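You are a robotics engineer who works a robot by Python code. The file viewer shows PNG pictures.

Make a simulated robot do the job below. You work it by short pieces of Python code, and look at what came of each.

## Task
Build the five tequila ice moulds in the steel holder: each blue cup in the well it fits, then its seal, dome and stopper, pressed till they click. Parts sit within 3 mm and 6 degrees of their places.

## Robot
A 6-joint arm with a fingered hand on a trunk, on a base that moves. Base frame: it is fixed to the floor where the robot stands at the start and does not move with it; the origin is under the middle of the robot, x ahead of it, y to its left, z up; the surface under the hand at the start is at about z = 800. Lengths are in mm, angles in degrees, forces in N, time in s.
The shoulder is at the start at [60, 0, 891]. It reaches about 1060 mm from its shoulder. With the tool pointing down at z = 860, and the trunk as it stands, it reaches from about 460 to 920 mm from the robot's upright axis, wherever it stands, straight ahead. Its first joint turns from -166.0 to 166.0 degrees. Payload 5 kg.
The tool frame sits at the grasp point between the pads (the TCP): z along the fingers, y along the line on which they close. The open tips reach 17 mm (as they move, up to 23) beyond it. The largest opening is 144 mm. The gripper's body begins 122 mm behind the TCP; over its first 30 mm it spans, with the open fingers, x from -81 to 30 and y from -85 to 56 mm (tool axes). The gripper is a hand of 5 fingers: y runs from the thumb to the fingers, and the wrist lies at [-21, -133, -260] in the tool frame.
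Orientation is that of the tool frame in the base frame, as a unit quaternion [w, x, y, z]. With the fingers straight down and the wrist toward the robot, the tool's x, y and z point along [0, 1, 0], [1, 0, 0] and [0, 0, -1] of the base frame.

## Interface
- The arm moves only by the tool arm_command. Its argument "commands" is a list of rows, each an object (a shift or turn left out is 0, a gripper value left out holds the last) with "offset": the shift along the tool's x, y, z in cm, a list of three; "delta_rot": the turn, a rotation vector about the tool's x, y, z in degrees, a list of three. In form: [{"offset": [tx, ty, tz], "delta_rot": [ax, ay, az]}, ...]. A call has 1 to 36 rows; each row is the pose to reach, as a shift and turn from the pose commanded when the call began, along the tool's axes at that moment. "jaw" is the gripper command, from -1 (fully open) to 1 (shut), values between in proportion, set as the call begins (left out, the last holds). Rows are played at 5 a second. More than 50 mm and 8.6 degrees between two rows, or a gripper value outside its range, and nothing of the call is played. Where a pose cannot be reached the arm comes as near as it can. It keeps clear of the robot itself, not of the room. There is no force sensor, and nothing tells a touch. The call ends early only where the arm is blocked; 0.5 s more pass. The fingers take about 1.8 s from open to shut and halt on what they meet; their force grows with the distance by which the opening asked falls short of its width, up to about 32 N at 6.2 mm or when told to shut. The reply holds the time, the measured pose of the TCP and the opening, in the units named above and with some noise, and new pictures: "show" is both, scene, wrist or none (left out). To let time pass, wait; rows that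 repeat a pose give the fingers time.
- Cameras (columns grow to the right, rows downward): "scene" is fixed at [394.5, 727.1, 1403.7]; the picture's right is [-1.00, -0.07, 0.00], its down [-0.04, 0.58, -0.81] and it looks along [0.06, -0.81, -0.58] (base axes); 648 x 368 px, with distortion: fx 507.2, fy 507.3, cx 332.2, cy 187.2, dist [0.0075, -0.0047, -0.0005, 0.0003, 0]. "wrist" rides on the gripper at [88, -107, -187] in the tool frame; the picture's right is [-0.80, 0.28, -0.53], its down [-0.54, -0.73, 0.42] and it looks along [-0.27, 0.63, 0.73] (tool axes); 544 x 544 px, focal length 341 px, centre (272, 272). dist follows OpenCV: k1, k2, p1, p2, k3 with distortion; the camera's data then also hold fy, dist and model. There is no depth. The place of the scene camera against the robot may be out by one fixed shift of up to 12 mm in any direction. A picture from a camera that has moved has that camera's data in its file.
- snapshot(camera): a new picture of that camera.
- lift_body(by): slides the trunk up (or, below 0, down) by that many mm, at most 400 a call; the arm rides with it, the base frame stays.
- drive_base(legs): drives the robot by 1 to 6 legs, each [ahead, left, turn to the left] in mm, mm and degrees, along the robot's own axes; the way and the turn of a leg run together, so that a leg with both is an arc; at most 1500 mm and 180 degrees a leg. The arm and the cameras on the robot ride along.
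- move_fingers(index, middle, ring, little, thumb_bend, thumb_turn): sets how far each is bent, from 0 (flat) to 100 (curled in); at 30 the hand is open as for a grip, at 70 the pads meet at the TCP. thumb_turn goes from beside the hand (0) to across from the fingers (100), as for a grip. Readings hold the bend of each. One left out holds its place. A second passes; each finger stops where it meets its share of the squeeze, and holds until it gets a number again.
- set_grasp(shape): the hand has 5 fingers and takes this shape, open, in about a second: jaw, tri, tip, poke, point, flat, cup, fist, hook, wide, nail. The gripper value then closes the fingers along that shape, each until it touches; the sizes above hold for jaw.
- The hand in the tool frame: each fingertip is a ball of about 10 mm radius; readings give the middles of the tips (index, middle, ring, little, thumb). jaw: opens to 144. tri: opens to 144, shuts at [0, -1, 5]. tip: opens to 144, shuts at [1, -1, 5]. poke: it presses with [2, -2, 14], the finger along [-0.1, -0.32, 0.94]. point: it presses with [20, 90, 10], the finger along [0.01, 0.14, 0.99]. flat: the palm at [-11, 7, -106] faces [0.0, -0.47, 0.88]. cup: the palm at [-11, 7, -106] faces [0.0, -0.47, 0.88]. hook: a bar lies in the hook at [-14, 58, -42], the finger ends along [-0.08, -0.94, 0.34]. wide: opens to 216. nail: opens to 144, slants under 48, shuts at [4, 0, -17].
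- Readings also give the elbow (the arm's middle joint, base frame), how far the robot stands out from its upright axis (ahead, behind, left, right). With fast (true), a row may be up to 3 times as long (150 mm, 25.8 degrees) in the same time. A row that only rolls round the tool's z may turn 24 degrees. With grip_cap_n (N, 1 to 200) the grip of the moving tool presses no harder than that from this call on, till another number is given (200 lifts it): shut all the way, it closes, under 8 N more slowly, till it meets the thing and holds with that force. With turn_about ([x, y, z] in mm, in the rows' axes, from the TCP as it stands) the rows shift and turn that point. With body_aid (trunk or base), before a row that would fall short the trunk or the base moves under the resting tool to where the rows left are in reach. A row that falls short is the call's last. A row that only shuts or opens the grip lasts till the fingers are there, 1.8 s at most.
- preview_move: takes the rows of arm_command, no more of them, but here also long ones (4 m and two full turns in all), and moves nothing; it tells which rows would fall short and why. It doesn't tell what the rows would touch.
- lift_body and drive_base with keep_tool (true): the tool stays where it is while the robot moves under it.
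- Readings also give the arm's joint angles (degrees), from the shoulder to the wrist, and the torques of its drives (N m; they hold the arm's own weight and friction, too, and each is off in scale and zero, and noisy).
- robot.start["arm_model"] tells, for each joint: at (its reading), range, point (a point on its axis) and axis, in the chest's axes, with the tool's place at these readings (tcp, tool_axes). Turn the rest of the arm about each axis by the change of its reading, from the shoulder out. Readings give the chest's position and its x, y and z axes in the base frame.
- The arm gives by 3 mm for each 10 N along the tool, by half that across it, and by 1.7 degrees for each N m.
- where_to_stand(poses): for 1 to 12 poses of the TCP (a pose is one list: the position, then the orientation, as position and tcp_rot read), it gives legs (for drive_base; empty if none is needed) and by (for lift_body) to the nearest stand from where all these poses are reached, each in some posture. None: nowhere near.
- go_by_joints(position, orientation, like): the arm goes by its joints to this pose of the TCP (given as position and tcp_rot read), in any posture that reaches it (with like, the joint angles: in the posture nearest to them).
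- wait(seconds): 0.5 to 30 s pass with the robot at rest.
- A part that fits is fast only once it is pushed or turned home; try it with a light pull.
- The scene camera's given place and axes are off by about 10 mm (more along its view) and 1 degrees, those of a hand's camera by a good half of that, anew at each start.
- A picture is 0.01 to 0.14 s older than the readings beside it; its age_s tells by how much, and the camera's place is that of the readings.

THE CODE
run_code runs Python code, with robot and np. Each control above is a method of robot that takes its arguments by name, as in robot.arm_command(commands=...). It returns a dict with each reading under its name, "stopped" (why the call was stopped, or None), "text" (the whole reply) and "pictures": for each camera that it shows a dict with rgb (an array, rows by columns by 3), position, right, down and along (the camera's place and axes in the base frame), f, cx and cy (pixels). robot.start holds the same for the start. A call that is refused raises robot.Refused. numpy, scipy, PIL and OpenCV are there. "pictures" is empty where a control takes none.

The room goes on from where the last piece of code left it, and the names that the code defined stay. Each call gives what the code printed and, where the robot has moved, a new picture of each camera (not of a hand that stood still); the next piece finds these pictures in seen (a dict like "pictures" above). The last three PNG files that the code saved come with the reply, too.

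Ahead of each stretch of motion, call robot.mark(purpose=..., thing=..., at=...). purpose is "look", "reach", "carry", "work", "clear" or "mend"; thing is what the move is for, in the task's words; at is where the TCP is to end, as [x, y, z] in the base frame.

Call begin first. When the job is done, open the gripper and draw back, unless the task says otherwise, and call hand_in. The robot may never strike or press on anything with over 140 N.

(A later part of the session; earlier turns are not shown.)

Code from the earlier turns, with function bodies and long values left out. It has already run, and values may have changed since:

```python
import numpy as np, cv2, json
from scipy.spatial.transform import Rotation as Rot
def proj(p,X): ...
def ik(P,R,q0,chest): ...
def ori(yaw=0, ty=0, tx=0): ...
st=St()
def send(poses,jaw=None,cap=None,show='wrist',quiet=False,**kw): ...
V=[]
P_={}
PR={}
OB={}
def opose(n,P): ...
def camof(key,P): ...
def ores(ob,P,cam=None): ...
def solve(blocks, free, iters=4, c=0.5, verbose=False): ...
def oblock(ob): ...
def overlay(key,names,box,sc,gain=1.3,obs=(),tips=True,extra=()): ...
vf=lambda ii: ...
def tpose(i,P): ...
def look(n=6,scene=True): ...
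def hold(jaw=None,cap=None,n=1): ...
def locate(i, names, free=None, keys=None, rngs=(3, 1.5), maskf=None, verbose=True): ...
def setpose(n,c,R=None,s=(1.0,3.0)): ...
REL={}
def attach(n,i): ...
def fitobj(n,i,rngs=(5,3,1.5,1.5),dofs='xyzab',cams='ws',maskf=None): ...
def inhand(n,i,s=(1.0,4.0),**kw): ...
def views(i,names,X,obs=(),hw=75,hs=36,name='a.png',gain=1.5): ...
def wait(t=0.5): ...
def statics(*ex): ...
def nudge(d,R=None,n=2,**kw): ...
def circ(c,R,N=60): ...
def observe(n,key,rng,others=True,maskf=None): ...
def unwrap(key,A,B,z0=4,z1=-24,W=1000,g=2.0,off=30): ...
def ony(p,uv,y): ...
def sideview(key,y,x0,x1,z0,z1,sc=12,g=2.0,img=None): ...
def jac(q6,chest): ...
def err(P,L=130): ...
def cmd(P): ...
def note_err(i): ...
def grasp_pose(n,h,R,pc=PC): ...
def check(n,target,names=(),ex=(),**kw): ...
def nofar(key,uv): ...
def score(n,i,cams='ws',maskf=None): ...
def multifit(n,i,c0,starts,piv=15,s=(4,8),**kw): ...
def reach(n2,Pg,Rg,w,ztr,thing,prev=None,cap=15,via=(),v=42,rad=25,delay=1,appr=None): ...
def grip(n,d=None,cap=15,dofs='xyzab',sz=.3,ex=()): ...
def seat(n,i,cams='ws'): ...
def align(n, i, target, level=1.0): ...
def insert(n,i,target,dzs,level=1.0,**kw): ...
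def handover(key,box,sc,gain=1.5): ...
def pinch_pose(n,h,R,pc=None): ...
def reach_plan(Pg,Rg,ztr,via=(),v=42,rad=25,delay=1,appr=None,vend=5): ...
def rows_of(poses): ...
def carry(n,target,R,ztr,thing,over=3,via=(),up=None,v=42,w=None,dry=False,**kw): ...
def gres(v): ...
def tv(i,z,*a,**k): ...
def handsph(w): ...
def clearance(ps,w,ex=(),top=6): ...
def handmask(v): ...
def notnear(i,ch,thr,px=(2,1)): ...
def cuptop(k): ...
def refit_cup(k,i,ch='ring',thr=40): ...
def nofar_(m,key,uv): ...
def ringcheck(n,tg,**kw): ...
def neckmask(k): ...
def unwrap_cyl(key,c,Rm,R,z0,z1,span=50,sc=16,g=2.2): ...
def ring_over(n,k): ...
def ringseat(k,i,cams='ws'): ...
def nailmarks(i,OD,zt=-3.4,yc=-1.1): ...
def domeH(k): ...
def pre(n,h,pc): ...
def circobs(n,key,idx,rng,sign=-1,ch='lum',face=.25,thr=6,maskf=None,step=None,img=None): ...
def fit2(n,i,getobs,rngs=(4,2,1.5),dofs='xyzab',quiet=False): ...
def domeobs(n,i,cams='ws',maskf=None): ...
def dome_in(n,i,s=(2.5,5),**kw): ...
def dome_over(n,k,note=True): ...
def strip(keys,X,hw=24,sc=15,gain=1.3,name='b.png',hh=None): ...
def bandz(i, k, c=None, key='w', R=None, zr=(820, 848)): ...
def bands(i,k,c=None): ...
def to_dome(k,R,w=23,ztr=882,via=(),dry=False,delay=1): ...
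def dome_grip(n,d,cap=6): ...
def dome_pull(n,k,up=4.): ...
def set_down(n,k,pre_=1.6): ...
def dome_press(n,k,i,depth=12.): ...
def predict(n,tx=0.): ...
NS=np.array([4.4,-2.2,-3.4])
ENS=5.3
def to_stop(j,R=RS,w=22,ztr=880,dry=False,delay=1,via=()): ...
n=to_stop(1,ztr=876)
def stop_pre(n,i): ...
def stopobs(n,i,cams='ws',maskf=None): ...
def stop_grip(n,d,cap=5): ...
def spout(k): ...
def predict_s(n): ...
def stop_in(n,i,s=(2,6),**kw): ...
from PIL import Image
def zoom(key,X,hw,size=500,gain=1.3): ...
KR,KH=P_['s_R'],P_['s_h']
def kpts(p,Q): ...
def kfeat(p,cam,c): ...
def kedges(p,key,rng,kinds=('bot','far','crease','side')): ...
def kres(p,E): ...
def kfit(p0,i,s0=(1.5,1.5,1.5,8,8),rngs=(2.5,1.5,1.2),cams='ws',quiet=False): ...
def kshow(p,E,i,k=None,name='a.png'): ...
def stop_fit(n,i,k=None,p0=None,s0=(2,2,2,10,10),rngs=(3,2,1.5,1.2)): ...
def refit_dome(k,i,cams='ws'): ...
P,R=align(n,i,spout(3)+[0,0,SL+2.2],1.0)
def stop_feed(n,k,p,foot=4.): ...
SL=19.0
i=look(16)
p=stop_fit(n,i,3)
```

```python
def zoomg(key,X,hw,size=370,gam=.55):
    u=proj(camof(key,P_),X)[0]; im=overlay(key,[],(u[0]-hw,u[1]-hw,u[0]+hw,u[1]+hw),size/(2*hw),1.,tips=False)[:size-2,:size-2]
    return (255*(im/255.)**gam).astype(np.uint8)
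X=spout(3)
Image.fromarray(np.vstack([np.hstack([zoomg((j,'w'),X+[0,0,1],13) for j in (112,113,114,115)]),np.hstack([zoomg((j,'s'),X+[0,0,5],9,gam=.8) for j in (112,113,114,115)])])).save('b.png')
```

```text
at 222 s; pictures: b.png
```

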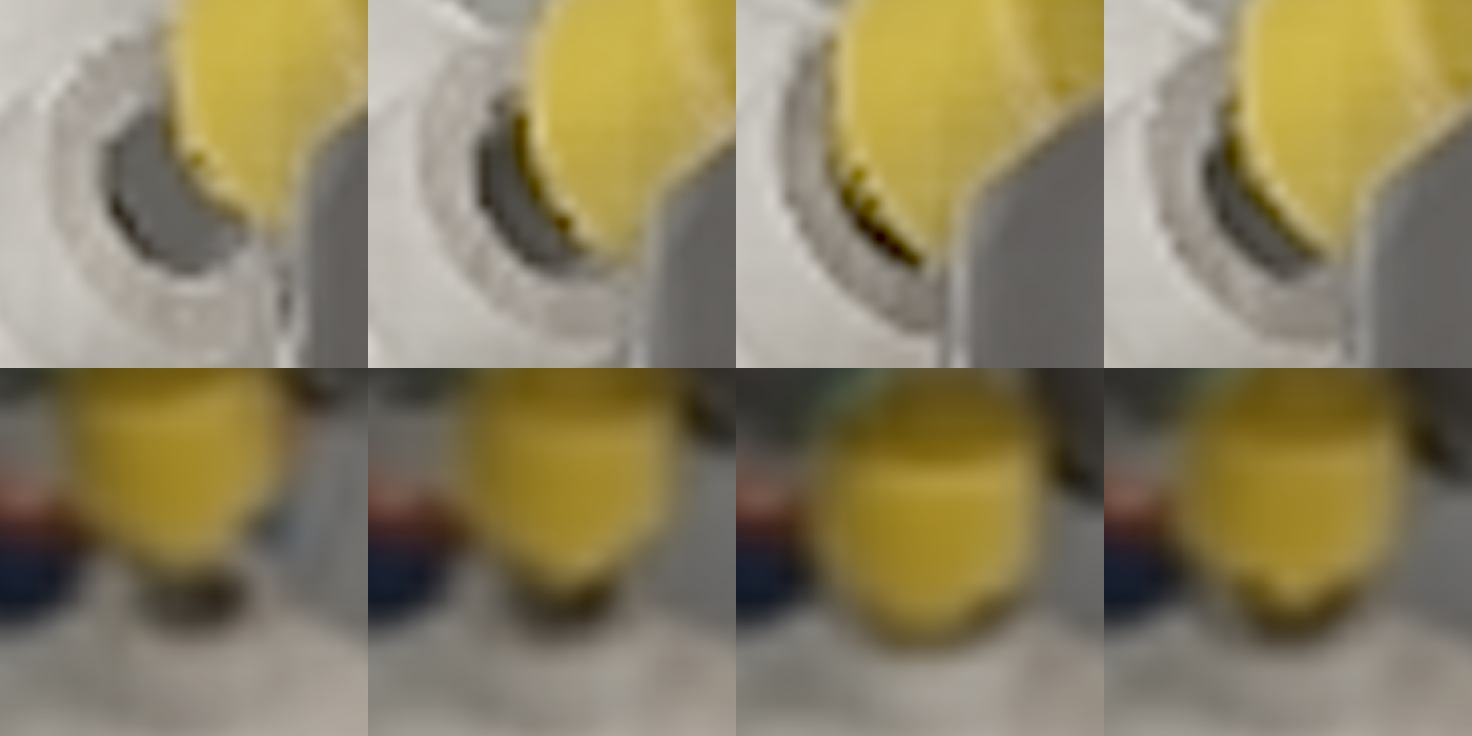

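```python
def vobs(i,k,rng,others=()):
    f=notnear(i,'stop',25,px=(3,2)); m='dome%d'%k; o=[]
    for c in 'ws':
        r=rng if c=='w' else 1.
        o+=[observe(m,(i,c),r,maskf=f),circobs(m,(i,c),1,r,thr=5,maskf=f)]
    o+=[circobs(m,(i,'w'),5,rng,sign=1,face=-.2,thr=8,maskf=f,step=1.2)]
    for mm in others:
        if mm.startswith('dome'): o+=[observe(mm,(i,'w'),rng,maskf=f)]
        else: o+=[observe(mm,(i,'w'),rng)]
    return [x for x in o if x]
def joint(I,k,others,free=()):
    m='dome%d'%k; c,R=opose(m,P_); setpose(m,c,None,(.7,.15)); PR[m+'.z']=(832.55,.1)
    for rng in (2.5,1.5,1.2):
        ob=[o for j in I for o in vobs(j,k,rng,others)]
        solve([oblock(o) for o in ob],vf(I)+[m+'.'+d for d in 'xyzab']+[f+'.'+d for f in free for d in 'xy'],2,c=.4)
    for j in I: print(j,'tcp-cmd',tpose(j,P_)[0]-V[j]['P'],[(o[0],o[1][1],len(o[2]),round(float(np.median(abs(ores(o,P_)))),2)) for o in ob if o[1][0]==j])
    print('spout',spout(k),[opose(f,P_)[0] for f in free]); return ob
for m in ('dome2','dome4','dome1','dome5'):
    c=opose(m,P_)[0]; c[2]=832.55; setpose(m,c,None,(.3,.01))
ob=joint([112,113,114,115],3,['stop2','dome2','dome4'],free=['dome2','dome4'])
for j,p0 in ((112,[406.1,123.3,890,1,7]),(113,[402.8,122.5,887.5,2,-2]),(114,[403.7,124,884.5,5,-1]),(115,[403.9,123,885.8,4.6,-2])):
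    p=stop_fit(n,j,3,p0=np.array(p0,float),rngs=(2,1.5,1.2))
views(115,[],spout(3),[o for o in ob if o[1][0]==115],hw=55,hs=26,name='b.png',gain=1.1)
```

```text
112 tcp-cmd [-0.4  -0.81 -0.08] [('dome3', 'w', 44, 0.09), ('dome3', 'w', 25, 0.11), ('dome3', 's', 55, 0.1), ('dome3', 's', 24, 0.1), ('dome3', 'w', 12, 0.11), ('stop2', 'w', 42, 0.05), ('dome2', 'w', 69, 0.14), ('dome4', 'w', 122, 0.15)]
113 tcp-cmd [-1.41 -1.52 -0.3 ] [('dome3', 'w', 39, 0.09), ('dome3', 'w', 27, 0.1), ('dome3', 's', 47, 0.1), ('dome3', 's', 24, 0.05), ('stop2', 'w', 60, 0.08), ('dome2', 'w', 66, 0.18), ('dome4', 'w', 120, 0.2)]
114 tcp-cmd [-0.68 -1.06  2.11] [('dome3', 'w', 28, 0.08), ('dome3', 'w', 24, 0.1), ('dome3', 's', 42, 0.08), ('dome3', 's', 24, 0.1), ('stop2', 'w', 53, 0.12), ('dome2', 'w', 74, 0.23), ('dome4', 'w', 118, 0.19)]
115 tcp-cmd [-1.14 -0.18  0.06] [('dome3', 'w', 34, 0.08), ('dome3', 'w', 27, 0.1), ('dome3', 's', 45, 0.08), ('dome3', 's', 22, 0.1), ('stop2', 'w', 55, 0.07), ('dome2', 'w', 74, 0.22), ('dome4', 'w', 117, 0.14)]
spout [404.02 123.71 865.52] [array([433.34, -80.99, 832.55]), array([ 442.64, -148.32,  832.55])]
knob [406.03 123.5  890.03   1.31   6.71] sd [0.14 0.11 0.21 0.57 0.78] tip [403.81 123.94 871.17] sd [0.25 0.16] 
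    {'wbot': (15, -0.01, 0.33), 'wfar': (13, 0.02, 0.22), 'wcrease': (9, 0.09, 0.2), 'wside': (9, -0.07, 0.04), 'sbot': (4, 0.15, 0.32), 'sfar': (5, -0.2, 0.24), 'screase': (7, 0.21, 0.1), 'sside': (9, 0.0, 0.29)}
   rel [ 6.28 -0.42 -6.22] ('tip - spout', array([-0.2 ,  0.23,  5.64]), 'knob foot - spout', array([ 0.7 ,  0.05, 13.3 ]))
knob [402.64 122.64 887.27   1.96  -2.68] sd [0.17 0.11 0.2  0.52 0.76] tip [403.53 123.29 868.3 ] sd [0.25 0.16] 
    {'wbot': (15, 0.01, 0.22), 'wfar': (14, 0.13, 0.28), 'wcrease': (10, -0.05, 0.15), 'wside': (9, -0.01, 0.09), 'sbot': (4, 0.11, 0.36), 'sfar': (5, -0.33, 0.37), 'screase': (7, 0.24, 0.09), 'sside': (10, 0.28, 0.17)}
   rel [ 5.99 -0.88 -6.34] ('tip - spout', array([-0.49, -0.42,  2.78]), 'knob foot - spout', array([-0.85, -0.68, 10.48]))
knob [403.6  123.75 884.13   5.06  -0.99] sd [0.16 0.11 0.18 0.53 0.78] tip [403.93 125.43 865.21] sd [0.24 0.16] 
    {'wbot': (16, 0.16, 0.15), 'wfar': (14, 0.13, 0.23), 'wcrease': (9, -0.01, 0.2), 'wside': (9, -0.02, 0.08), 'sbot': (4, -0.04, 0.08), 'sfar': (4, -0.21, 0.37), 'screase': (7, -0.1, 0.08), 'sside': (9, -0.2, 0.39)}
   rel [ 6.18 -1.23 -7.56] ('tip - spout', array([-0.09,  1.72, -0.32]), 'knob foot - spout', array([-0.22,  1.04,  7.37]))
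knob [403.87 123.02 885.77   4.72  -2.16] sd [0.15 0.11 0.18 0.49 0.7 ] tip [404.58 124.59 866.85] sd [0.23 0.14] 
    {'wbot': (16, 0.0, 0.23), 'wfar': (12, 0.0, 0.29), 'wcrease': (10, -0.0, 0.13), 'wside': (9, -0.1, 0.08), 'sbot': (4, -0.15, 0.22), 'sfar': (5, 0.11, 0.42), 'screase': (7, -0.12, 0.13), 'sside': (10, 0.04, 0.22)}
   rel [ 5.89 -1.09 -6.6 ] ('tip - spout', array([0.57, 0.88, 1.33]), 'knob foot - spout', array([0.28, 0.24, 9.01]))
at 222 s; pictures: a.png, b.png
```

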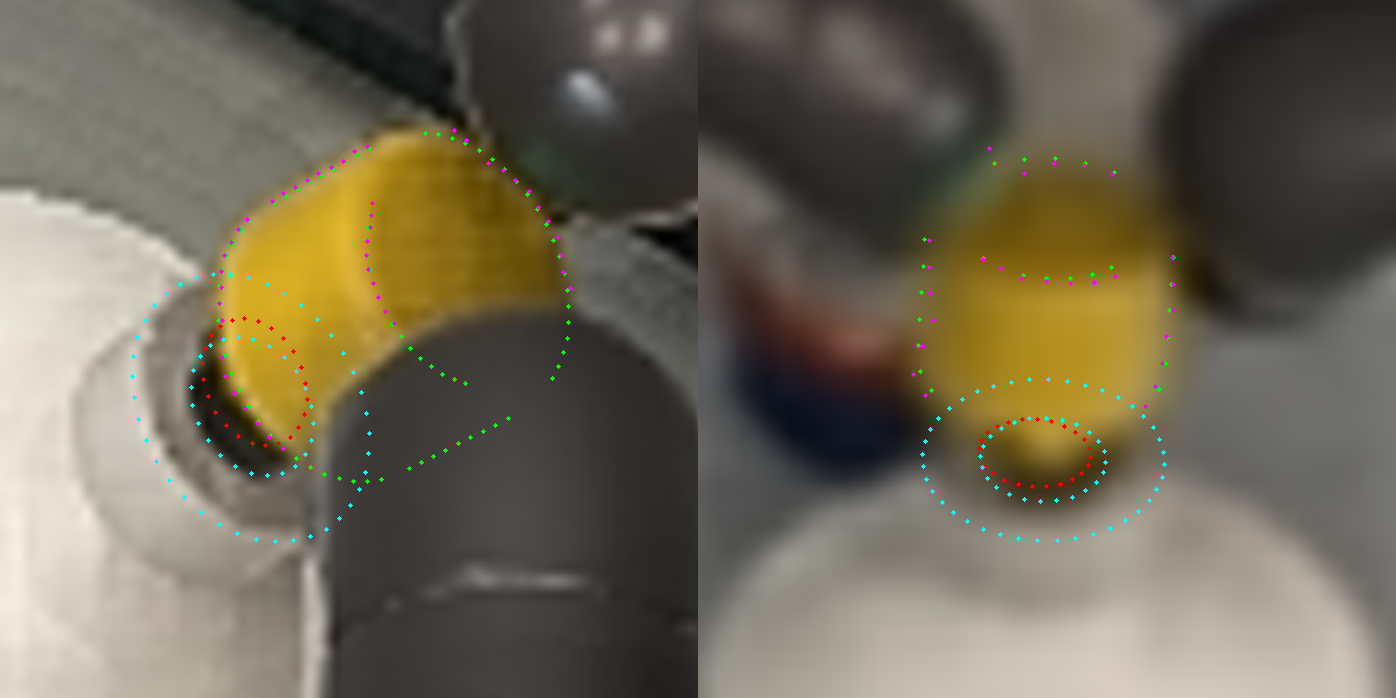

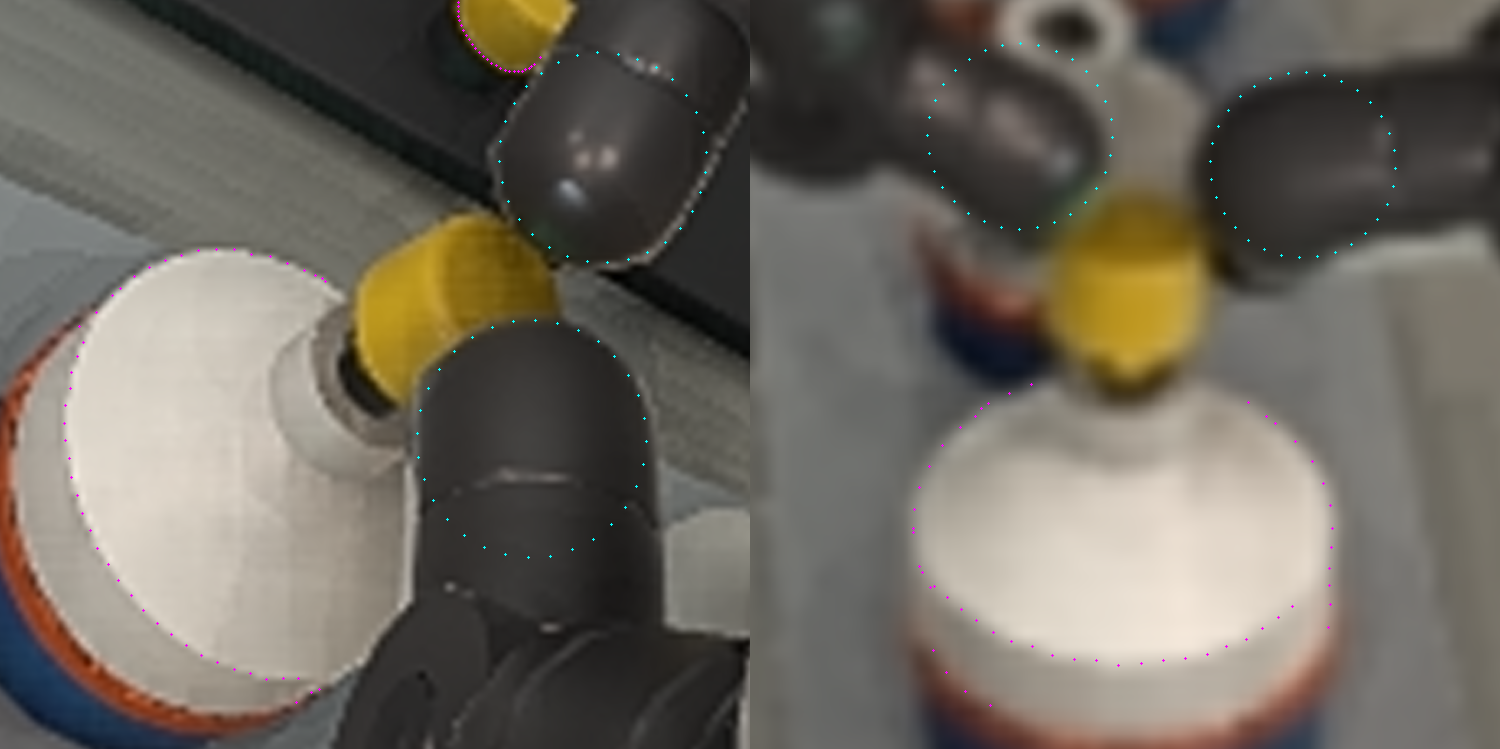

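```python
def stop_look(n,k,others,prev=(),**kw):
    i=look(16)
    try: locate(i,[m for m in others if m.startswith('stop')]+['dome%d'%k],verbose=False,maskf=notnear(i,'stop',25,px=(3,2)) if False else None)
    except Exception as e: print('locate',e)
    joint([*prev,i],k,others); return i,stop_fit(n,i,k,**kw)
def tipoff(p,k): return kpts(p,np.array([[0,0,-SL]]))[0]-spout(k)
d=tipoff(p,3)
send([(st.P+[-d[0],-d[1],-.5],st.R)])
oth=['stop2','dome2','dome4']
i,p=stop_look(n,3,oth,prev=[115])
```

```text
t 223.1 cmd [406.74 116.33 879.04] meas-cmd [-0.34 -0.13  1.56] rot [0.14 0.22 0.13] w 6.5 stop None 
   tips [3.9, 12.9, -15.3] [3.5, -17.7, -18.3] q [-21.0, -26.4, 0.0, 137.9, -44.9, 32.2, 38.9] tq [-1.76, -7.01, 0.35, -18.81, -0.92, -1.42, -0.33] chest 892.4
115 tcp-cmd [-1.16 -0.2   0.05] [('dome3', 'w', 34, 0.09), ('dome3', 'w', 27, 0.1), ('dome3', 's', 45, 0.07), ('dome3', 's', 22, 0.1), ('stop2', 'w', 55, 0.08), ('dome2', 'w', 74, 0.21), ('dome4', 'w', 118, 0.14)]
116 tcp-cmd [-1.07 -0.47  0.06] [('dome3', 'w', 33, 0.05), ('dome3', 'w', 27, 0.1), ('dome3', 's', 47, 0.08), ('dome3', 's', 22, 0.1), ('stop2', 'w', 59, 0.08), ('dome2', 'w', 71, 0.19), ('dome4', 'w', 121, 0.18)]
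spout [404.02 123.67 865.49] []
knob [403.09 121.99 885.58   4.97  -2.55] sd [0.17 0.11 0.19 0.49 0.73] tip [403.93 123.64 866.67] sd [0.25 0.15] 
    {'wbot': (16, 0.12, 0.23), 'wfar': (13, 0.08, 0.25), 'wcrease': (10, -0.05, 0.13), 'wside': (9, -0.09, 0.09), 'sbot': (4, 0.0, 0.16), 'sfar': (5, 0.19, 0.43), 'screase': (7, 0.1, 0.14), 'sside': (7, 0.11, 0.35)}
   rel [ 6.   -1.31 -6.97] ('tip - spout', array([-0.09, -0.03,  1.19]), 'knob foot - spout', array([-0.43, -0.7 ,  8.86]))
at 223 s; pictures: scene, wrist, a.png
```

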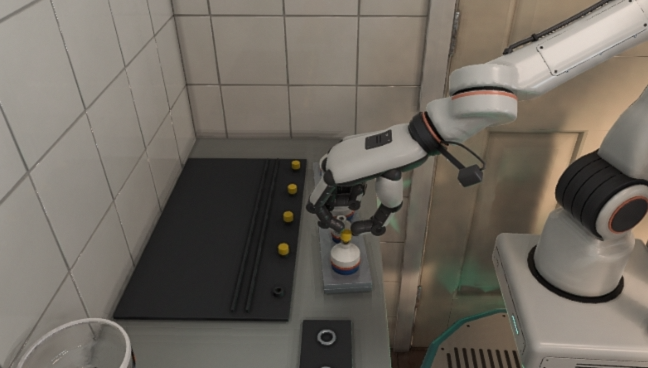

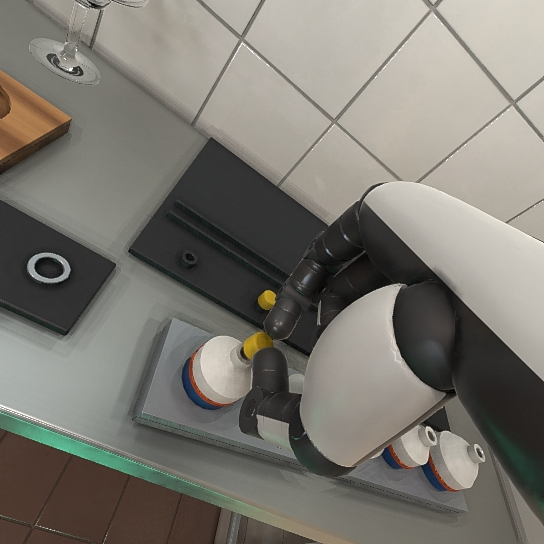

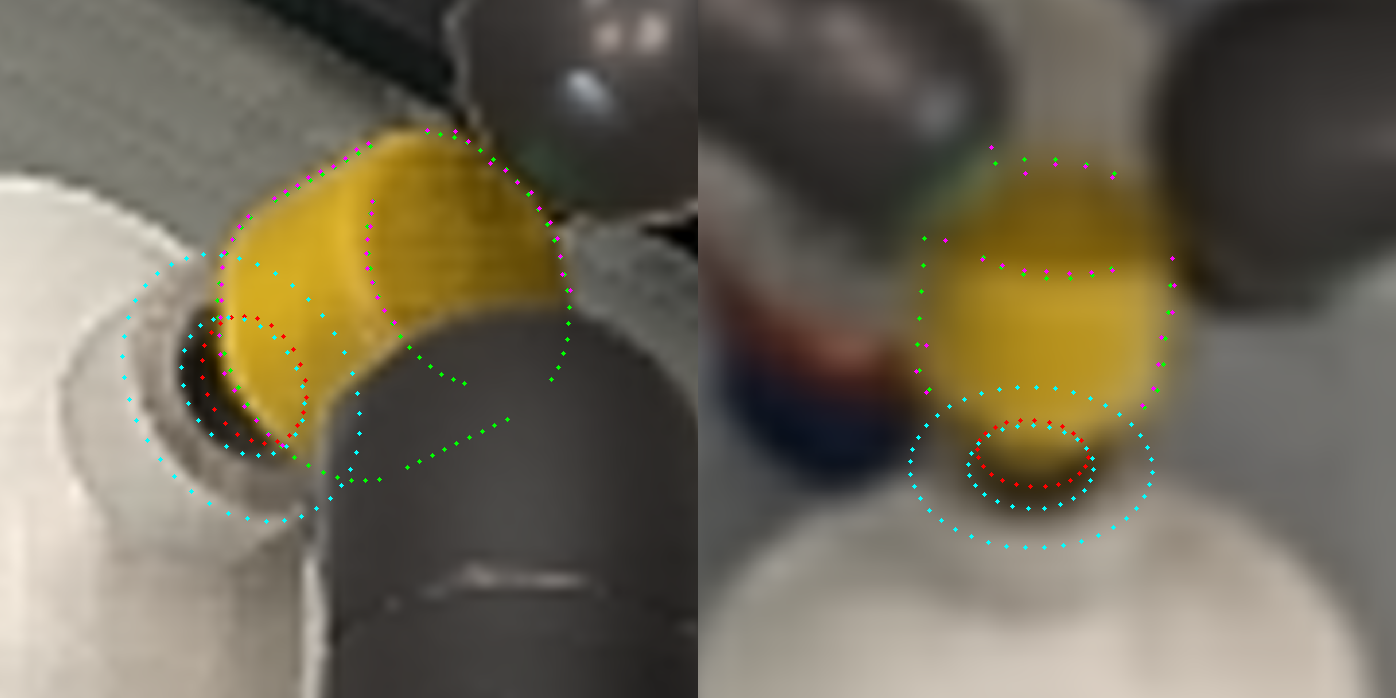

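```python
robot.mark(purpose='carry',thing='stopper 1',at=[float(x) for x in st.P+[0.1,.2,-4.6]])
send([(st.P+[0,0,-2],st.R),(st.P+[0.1,.2,-4.6],st.R)])
i,p=stop_look(n,3,oth)
```

```text
t 223.7 cmd [406.84 116.53 874.44] meas-cmd [ 0.96 -0.13 -0.54] rot [0.22 0.3  0.14] w 6.5 stop None 
   tips [3.9, 12.9, -15.3] [3.5, -17.7, -18.3] q [-21.0, -26.0, 0.0, 138.4, -45.5, 31.4, 40.1] tq [-1.7, -7.2, 0.75, -19.33, -0.97, -1.34, -0.23] chest 892.3
117 tcp-cmd [-0.97 -0.61 -0.67] [('dome3', 'w', 31, 0.05), ('dome3', 'w', 28, 0.1), ('dome3', 's', 41, 0.1), ('dome3', 's', 24, 0.2), ('stop2', 'w', 55, 0.11), ('dome2', 'w', 77, 0.2), ('dome4', 'w', 121, 0.22)]
spout [404.15 123.35 865.46] []
knob [403.23 122.06 880.34   4.7   -2.66] sd [0.17 0.11 0.19 0.51 0.74] tip [404.1  123.61 861.43] sd [0.24 0.16] 
    {'wbot': (13, 0.14, 0.13), 'wfar': (14, 0.15, 0.24), 'wcrease': (10, -0.06, 0.14), 'wside': (9, -0.01, 0.07), 'sbot': (4, 0.29, 0.32), 'sfar': (4, -0.15, 0.24), 'screase': (7, 0.19, 0.11), 'sside': (10, -0.04, 0.4)}
   rel [ 6.   -1.36 -7.07] ('tip - spout', array([-0.05,  0.27, -4.03]), 'knob foot - spout', array([-0.4 , -0.37,  3.65]))
at 224 s; pictures: scene, wrist, a.png
```

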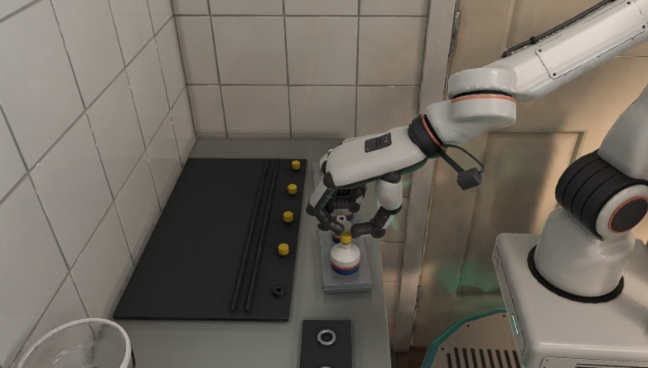

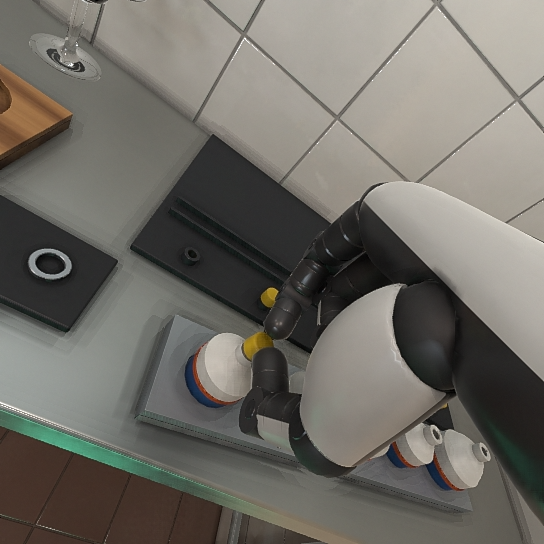

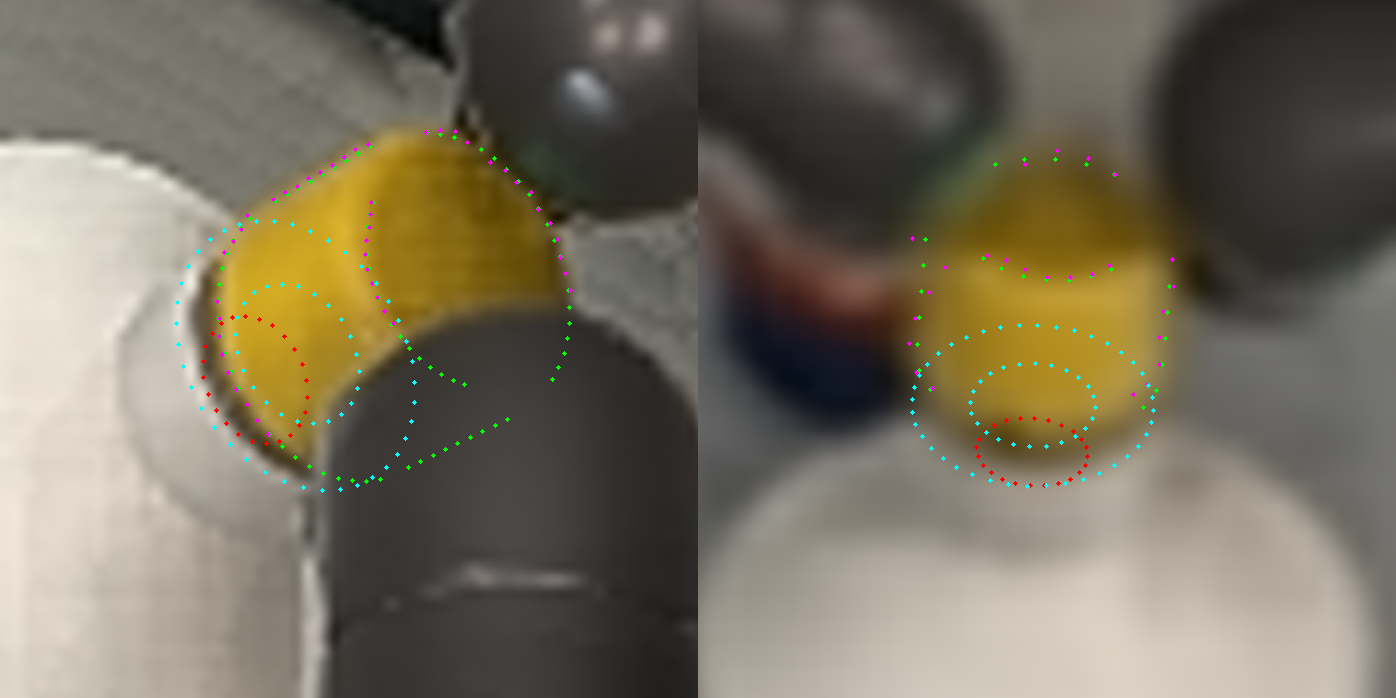

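```python
def stop_press(n,k,p,oth,depth=11.5):
    d=spout(k)+[0,0,KH]-p[:3]; P0=st.P+[d[0],d[1],0]; z0=d[2]; st.free=P0+[0,0,z0]
    robot.mark(purpose='work',thing='stopper %s'%n[-1],at=[float(x) for x in P0+[0,0,z0-depth]])
    send([(P0-np.r_[d[:2]*f,0]+[-y*.7,y,z],st.R) for f,y,z in ((.4,0,z0*.6),(0,.1,z0-1.5),(0,.4,z0-6),(0,.7,z0-depth+1),(0,.7,z0-depth))])
    return stop_look(n,k,oth,p0=np.r_[spout(k)+[0,0,KH],0,0])
i,p=stop_press(n,3,p,oth)
```

```text
t 225.1 cmd [407.28 118.52 859.34] meas-cmd [1.12 0.28 8.36] rot [ 0.54 -0.34  0.17] w 10.0 stop None 
   tips [5.2, 13.1, -16.4] [3.5, -17.7, -18.3] q [-21.2, -25.5, 0.0, 139.2, -47.4, 29.7, 43.3] tq [-2.78, 1.24, 0.23, -8.47, 0.29, 0.24, -0.49] chest 891.0
118 tcp-cmd [-0.09 -0.51  8.8 ] [('dome3', 'w', 26, 0.11), ('dome3', 'w', 22, 0.1), ('dome3', 's', 44, 0.09), ('dome3', 's', 22, 0.1), ('stop2', 'w', 39, 0.05), ('dome2', 'w', 81, 0.26), ('dome4', 'w', 59, 0.15)]
spout [404.01 124.3  865.43] []
knob [404.2  124.39 877.13   0.07   0.58] sd [0.2  0.14 0.23 0.56 0.9 ] tip [404.   124.41 858.13] sd [0.31 0.18] 
    {'wbot': (14, 0.32, 0.16), 'wfar': (17, 0.26, 0.33), 'wcrease': (9, -0.11, 0.09), 'wside': (9, -0.22, 0.13), 'sbot': (4, 0.65, 0.18), 'sfar': (5, -0.01, 0.26), 'screase': (7, 0.51, 0.17), 'sside': (10, -0.29, 0.13)}
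   rel [ 6.25 -1.15 -9.49] ('tip - spout', array([-0.  ,  0.12, -7.3 ]), 'knob foot - spout', array([0.07, 0.11, 0.41]))
at 225 s; pictures: scene, wrist, a.png
```

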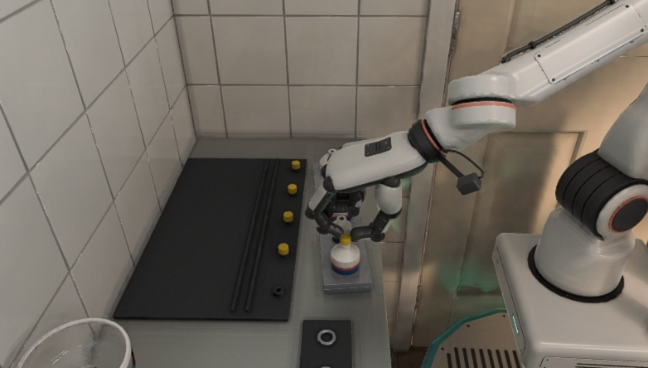

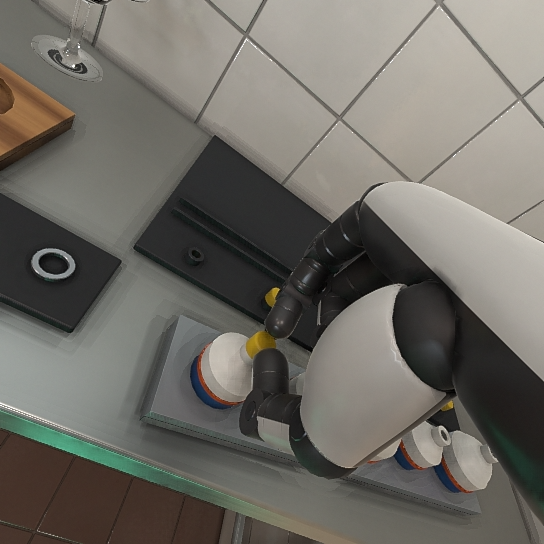

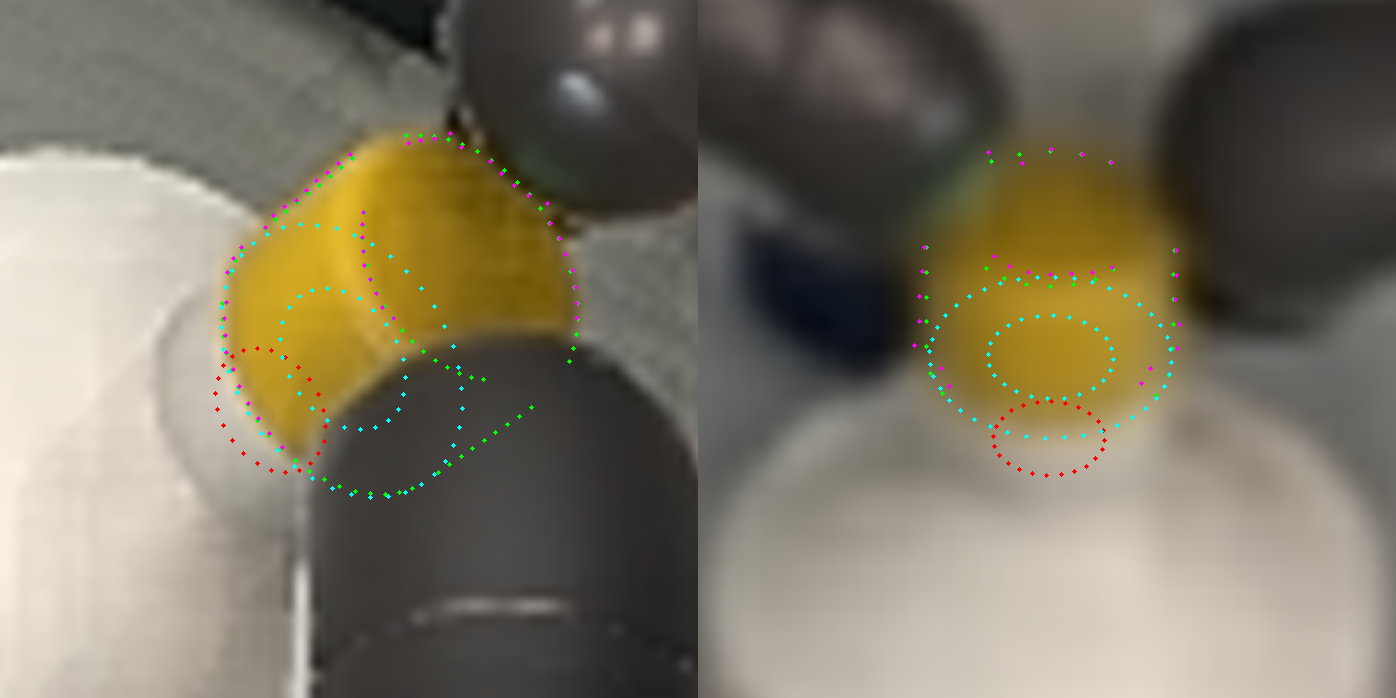

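```python
def stop_pull(n,k,oth,up=4.2):
    P1=st.free+[0,0,up]; robot.mark(purpose='work',thing='stopper %s'%n[-1],at=[float(x) for x in P1])
    send([((st.P+st.free)/2,st.R),(st.free+[0,0,.5],st.R),(P1,st.R)])
    i=look(16); locate(i,oth); m='dome%d'%k; c=opose(m,P_)[0]; f=notnear(i,'stop',25,px=(3,2))
    setpose(m,c+[0,0,1.7],None,(2.5,3)); ob=fit2(m,i,domeobs(m,i,maskf=f),rngs=(5,3,2,1.5)); print('dome rose',opose(m,P_)[0][2]-832.55); bands(i,k,opose(m,P_)[0])
    p=stop_fit(n,i,k,p0=np.r_[spout(k)+[0,0,KH+.4],0,0]); views(i,[m],spout(k)-[0,0,12],ob,hw=65,hs=30,name='b.png',gain=1.1); return i,p
i,p=stop_pull(n,3,oth)
```

```text
t 226.2 cmd [407.77 117.82 875.04] meas-cmd [-0.67 -1.12  1.36] rot [0.05 0.3  0.12] w 6.4 stop None 
   tips [4.1, 13.1, -14.8] [3.2, -17.3, -15.9] q [-21.2, -25.8, 0.0, 138.1, -45.7, 31.5, 40.3] tq [-2.11, -7.14, 0.51, -20.01, -1.18, -1.41, -0.23] chest 891.0
view 119 tcp [406.94 117.04 874.85] -cmd [-0.83 -0.78 -0.2 ] rot [0.16 0.26 0.03] ['stop2', 'dome2', 'dome4'] med 0.19
dome3 at [404.32 123.91 837.83] tilt [ 0.15 -0.01] sd [0.18 0.21 0.24 0.66 0.39] [('w', 29, -0.02, 0.06), ('w', 27, -0.0, 0.01), ('s', 40, -0.0, 0.07), ('s', 22, -0.1, 0.1)]
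dome rose 5.284979358141982
119  | w: seal/cup edge 832.5 dome edge 838.0 gap 5.5 | s: seal/cup edge 831.5 dome edge 837.5 gap 6.0
knob [404.53 123.64 882.4   -0.19   0.53] sd [0.17 0.13 0.2  0.6  0.92] tip [404.36 123.58 863.4 ] sd [0.3  0.17] 
    {'wbot': (14, 0.2, 0.11), 'wfar': (17, 0.2, 0.51), 'wcrease': (9, -0.08, 0.22), 'wside': (9, -0.1, 0.14), 'sbot': (4, 0.4, 0.18), 'sfar': (5, 0.19, 0.33), 'screase': (7, -0.1, 0.12), 'sside': (10, -0.25, 0.2)}
   rel [ 6.45 -0.95 -7.99] ('tip - spout', array([ 0.04, -0.25, -7.33]), 'knob foot - spout', array([ 0.11, -0.22,  0.39]))
at 226 s; pictures: scene, wrist, a.png, b.png
```

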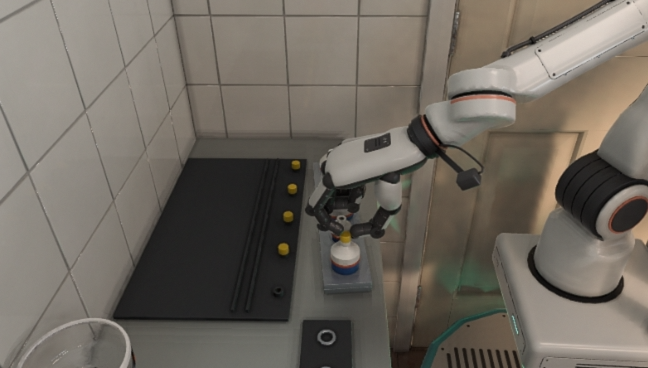

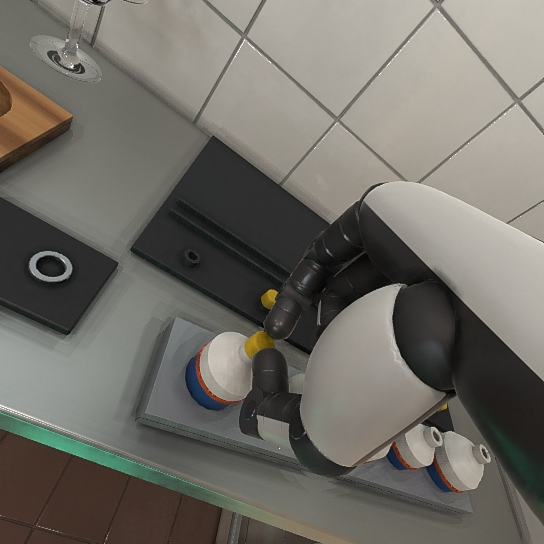

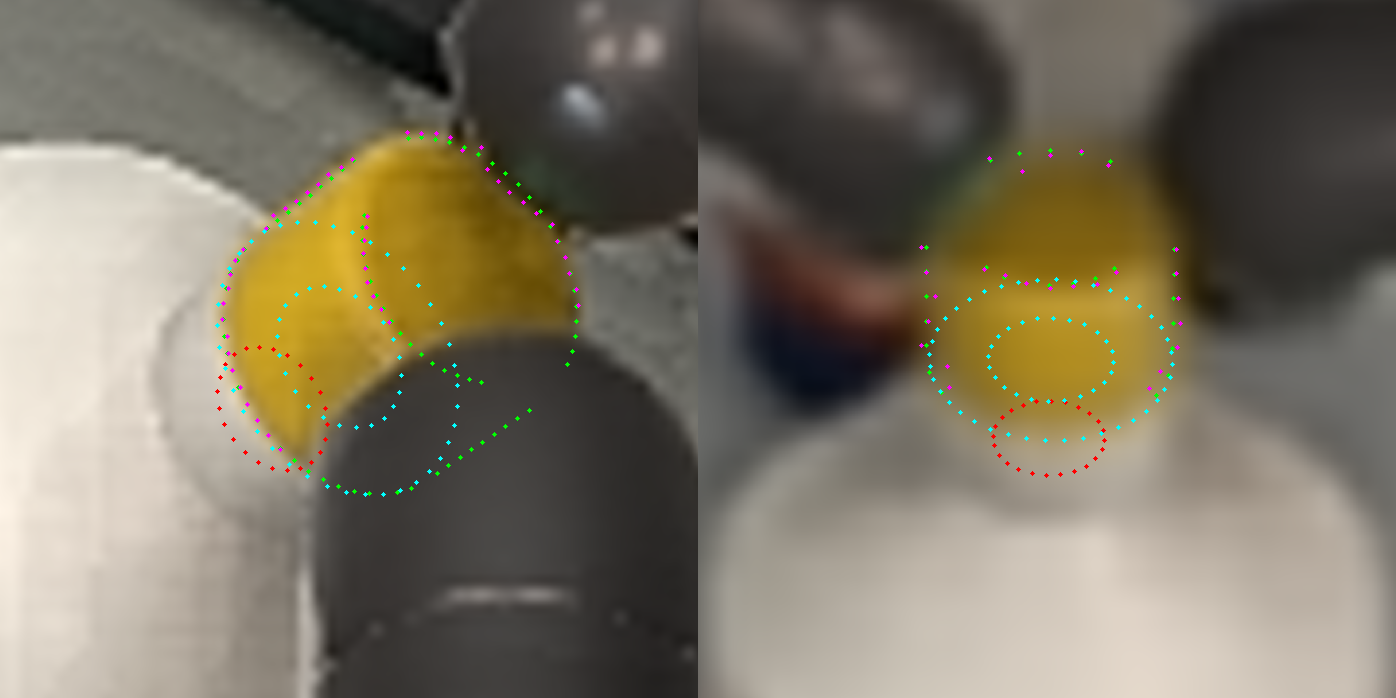

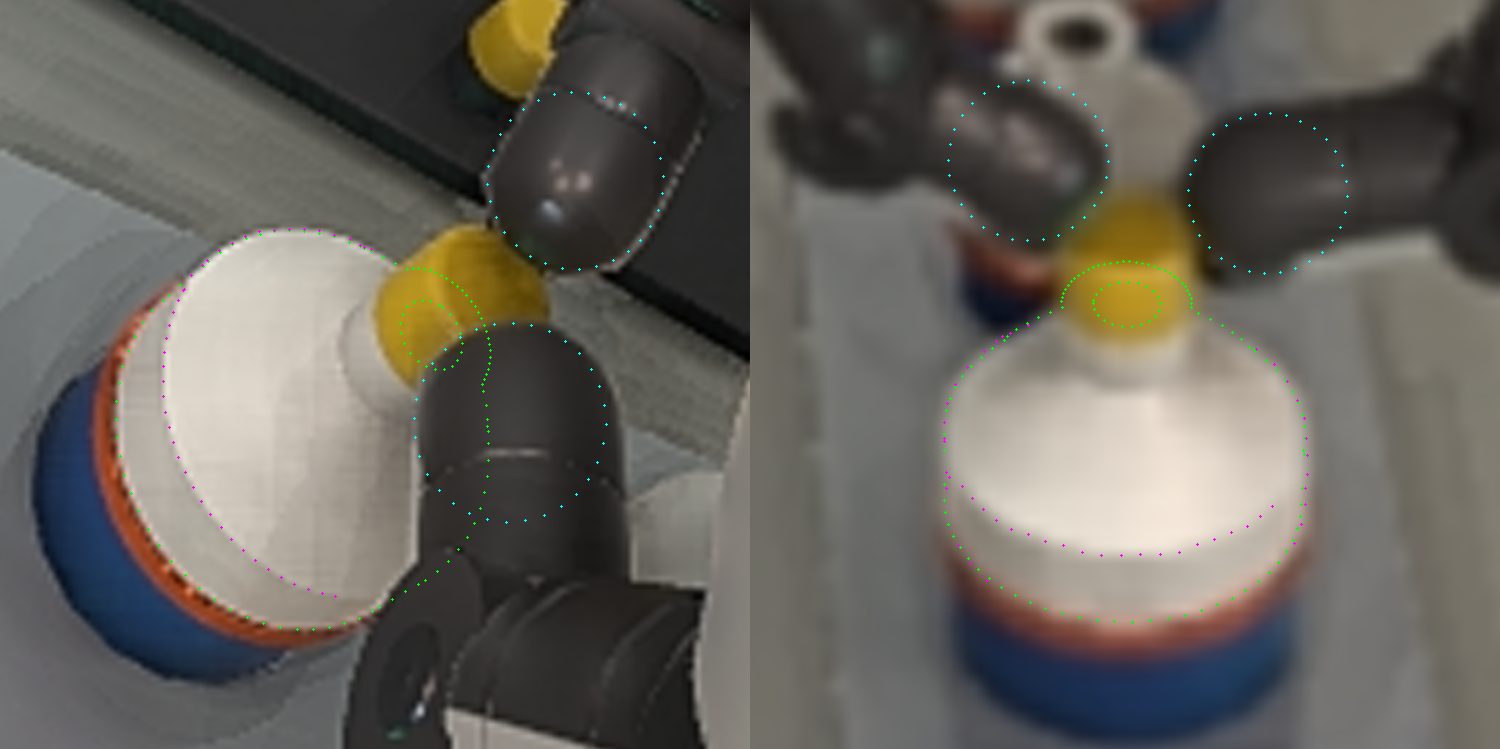

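```python
def stop_down(n,k,oth):
    m='dome%d'%k; dz=opose(m,P_)[0][2]-832.55; P=st.P-[0,0,dz+1.3]
    robot.mark(purpose='work',thing='stopper %s'%n[-1],at=[float(x) for x in P])
    send([((st.P+P)/2,st.R),(P,st.R)])
    i=look(10); locate(i,oth); c=opose(m,P_)[0]; c[2]=832.55; setpose(m,c,None,(1.5,3)); fit2(m,i,domeobs(m,i,maskf=notnear(i,'stop',25,px=(3,2))),rngs=(4,2,1.5))
    z=opose(m,P_)[0][2]; c=opose(m,P_)[0]; c[2]=832.55; setpose(m,c,None,(.5,.2)); setpose(n,spout(k)+[0,0,KH+.3],None,(.5,.2)); OB[n]['hide']=True; OB[n]['placed']=True
    return z
print(stop_down(n,3,oth))
q=np.delete(np.array(st.last['joint angles']),2); ch=np.array(st.last['chest position'])
for j,k in ((2,1),(3,5),(4,2),(5,4)):
    for yaw in (0,-15,-30,-45,-60):
        s=''
        for tx in (-4,-8):
            R=ori(yaw,0,tx); Pg=opose('stop%d'%j,P_)[0]-[0,0,ENS]-R@NS
            s+=' | tx %d %s q5 %.0f'%(tx,{a:b[0] for a,b in clearance([(Pg,R)],23,['stop%d'%j]+['stop%d'%u for u in range(2,j)],top=2).items()},ik(Pg,R,q,ch)[0][4])
        print(j,yaw,s)
    R=ori(0,0,-8.5); Pg=spout(k)+[0,0,KH]-R@np.array([5,-1,-9.5]); print('   place',clearance([(Pg,R)],23,['dome%d'%k],top=3),ik(Pg,R,q,ch)[0].round(0))
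```

```text
t 227.0 cmd [407.77 117.82 868.46] meas-cmd [-0.57  0.48  1.44] rot [ 0.23  0.14 -0.02] w 6.8 stop None 
   tips [4.1, 13.1, -14.8] [3.2, -17.3, -15.9] q [-21.2, -25.5, 0.0, 138.7, -46.6, 30.7, 41.7] tq [-1.36, -6.81, 0.31, -17.18, -0.88, -1.18, -0.3] chest 891.1
view 120 tcp [407.03 117.24 869.72] -cmd [-0.73 -0.58  1.26] rot [0.19 0.18 0.05] ['stop2', 'dome2', 'dome4'] med 0.18
dome3 at [404.31 124.15 832.93] tilt [-0.18 -0.02] sd [0.18 0.21 0.24 0.67 0.39] [('w', 28, -0.04, 0.06), ('w', 24, 0.02, 0.1), ('s', 40, -0.02, 0.07), ('s', 22, -0.11, 0.11)]
832.9289158623567
2 0  | tx -4 {'holder': 10.7, 'ribA': 13.4} q5 22 | tx -8 {'holder': 7.3, 'ribA': 16.1} q5 17
2 -15  | tx -4 {'holder': 12.5, 'ribA': 14.0} q5 34 | tx -8 {'holder': 9.3, 'ribA': 16.7} q5 32
2 -30  | tx -4 {'ribA': 15.8, 'holder': 16.8} q5 49 | tx -8 {'holder': 14.0, 'ribA': 18.5} q5 49
2 -45  | tx -4 {'ribA': 17.4, 'holder': 23.9} q5 64 | tx -8 {'ribA': 21.0, 'holder': 21.7} q5 65
2 -60  | tx -4 {'ribA': 22.7, 'dome5': 29.7} q5 78 | tx -8 {'ribA': 25.9, 'dome1': 28.8} q5 80
   place {'cup1': (24.6, 0, 9), 'ring1': (29.1, 0, 9), 'dome5': (29.9, 0, 22)} [ -6. -25. 139. -19.  25.  10.]
3 0  | tx -4 {'ring5': 1.3, 'dome5': 2.6} q5 21 | tx -8 {'ring5': -0.0, 'dome5': 1.7} q5 14
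3 -15  | tx -4 {'holder': 7.9, 'ring5': 8.4} q5 26 | tx -8 {'holder': 4.3, 'ring5': 7.5} q5 22
3 -30  | tx -4 {'holder': 10.8, 'ribA': 15.8} q5 39 | tx -8 {'holder': 7.6, 'ribA': 18.5} q5 38
3 -45  | tx -4 {'holder': 16.8, 'ribA': 17.4} q5 54 | tx -8 {'holder': 14.2, 'ribA': 21.0} q5 55
3 -60  | tx -4 {'dome5': 17.7, 'ribA': 22.7} q5 69 | tx -8 {'dome5': 16.0, 'holder': 23.9} q5 71
   place {'cup5': (35.7, 0, 9), 'ring5': (40.9, 0, 9), 'dome2': (49.9, 0, 21)} [  8. -24. 136.   7.  27. -25.]
4 0  | tx -4 {'ring2': 1.4, 'dome2': 1.7} q5 24 | tx -8 {'ring2': 0.0, 'dome2': 0.7} q5 20
4 -15  | tx -4 {'ring2': 3.8, 'dome2': 4.3} q5 21 | tx -8 {'ring2': 2.6, 'holder': 2.9} q5 15
4 -30  | tx -4 {'holder': 7.0, 'ring2': 12.5} q5 31 | tx -8 {'holder': 3.4, 'ring2': 11.7} q5 28
4 -45  | tx -4 {'holder': 10.9, 'ribA': 17.4} q5 45 | tx -8 {'holder': 7.7, 'dome4': 20.2} q5 45
4 -60  | tx -4 {'dome4': 7.9, 'cup4': 18.2} q5 60 | tx -8 {'dome4': 8.8, 'holder': 16.2} q5 61
   place {'cup2': (27.0, 0, 9), 'ring2': (31.6, 0, 9), 'dome4': (35.0, 0, 22)} [ 20. -19. 133.  27.  29. -54.]
5 0  | tx -4 {'ring4': -2.4, 'dome4': -1.9} q5 31 | tx -8 {'ring4': -3.9, 'dome4': -2.7} q5 28
5 -15  | tx -4 {'dome4': -7.1, 'ring4': -6.6} q5 22 | tx -8 {'ring4': -8.8, 'dome4': -8.1} q5 15
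5 -30  | tx -4 {'dome4': -4.1, 'ring4': -3.6} q5 24 | tx -8 {'ring4': -5.2, 'dome4': -5.0} q5 19
5 -45  | tx -4 {'dome4': 5.1, 'ring4': 5.6} q5 37 | tx -8 {'holder': 3.5, 'dome4': 4.6} q5 35
5 -60  | tx -4 {'holder': 12.2, 'dome4': 17.2} q5 52 | tx -8 {'holder': 9.4, 'dome4': 17.1} q5 52
   place {'cup4': (32.6, 0, 9), 'ring4': (38.1, 0, 9), 'dome2': (52.3, 0, 9)} [ 30. -13. 127.  34.  36. -70.]
at 227 s; pictures: scene, wrist
```

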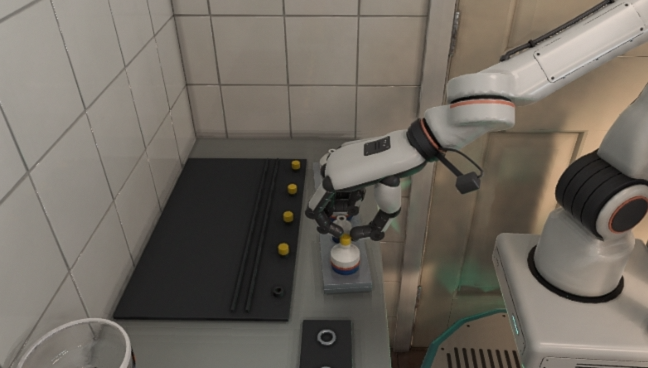

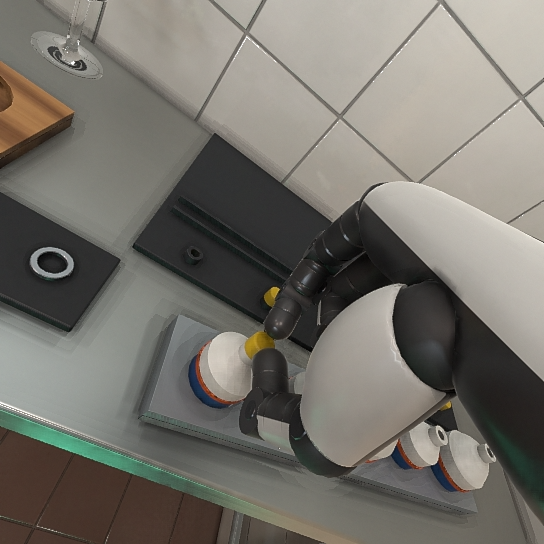

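```python
NS=np.array([4.0,-1.8,-3.4]); ENS=5.5
R=ori(-15,0,-5)
ps=to_stop(2,R,ztr=893,dry=True); print(np.array([p for p,_ in ps]).round(0))
n=to_stop(2,R,ztr=893)
i=look(12); d=stop_pre(n,i); views(i,[n],opose(n,P_)[0]-[0,0,6],hw=50,hs=24,gain=1.6)
```

```text
10 {'holder': (12.2, 6, 11), 'ribA': (14.8, 6, 1), 'stop1': (16.1, 0, 9), 'ribB': (21.3, 6, 2), 'dome3': (23.8, 6, 12), 'ring3': (24.0, 6, 11)}
[[408. 118. 868.]
 [408. 118. 876.]
 [411. 117. 890.]
 [436. 111. 893.]
 [471. 102. 893.]
 [503.  94. 890.]
 [511.  91. 863.]
 [511.  91. 837.]
 [511.  91. 821.]
 [511.  91. 817.]]
10 {'holder': (12.2, 6, 11), 'ribA': (14.8, 6, 1), 'stop1': (16.1, 0, 9), 'ribB': (21.3, 6, 2), 'dome3': (23.8, 6, 12), 'ring3': (24.0, 6, 11)}
t 230.2 cmd [511.35  91.45 816.72] meas-cmd [ 0.45 -0.95 -0.52] rot [-0.05  0.18 -0.05] w 22.7 stop None 
   tips [2.6, 21.1, -14.6] [3.2, -22.2, -18.1] q [-16.1, -1.6, 0.0, 123.0, -54.4, 33.5, 57.5] tq [-1.81, -17.2, 0.58, -17.66, -1.27, -0.83, -0.24] chest 891.1
view 121 tcp [511.47  91.   816.35] -cmd [ 0.12 -0.45 -0.37] rot [-0.13  0.15 -0.04] ['stop2'] med 0.07
shift wanted [-0.58  0.26  0.09] tool [ 0.1  -0.62 -0.15]
at 230 s; pictures: scene, wrist, a.png
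```

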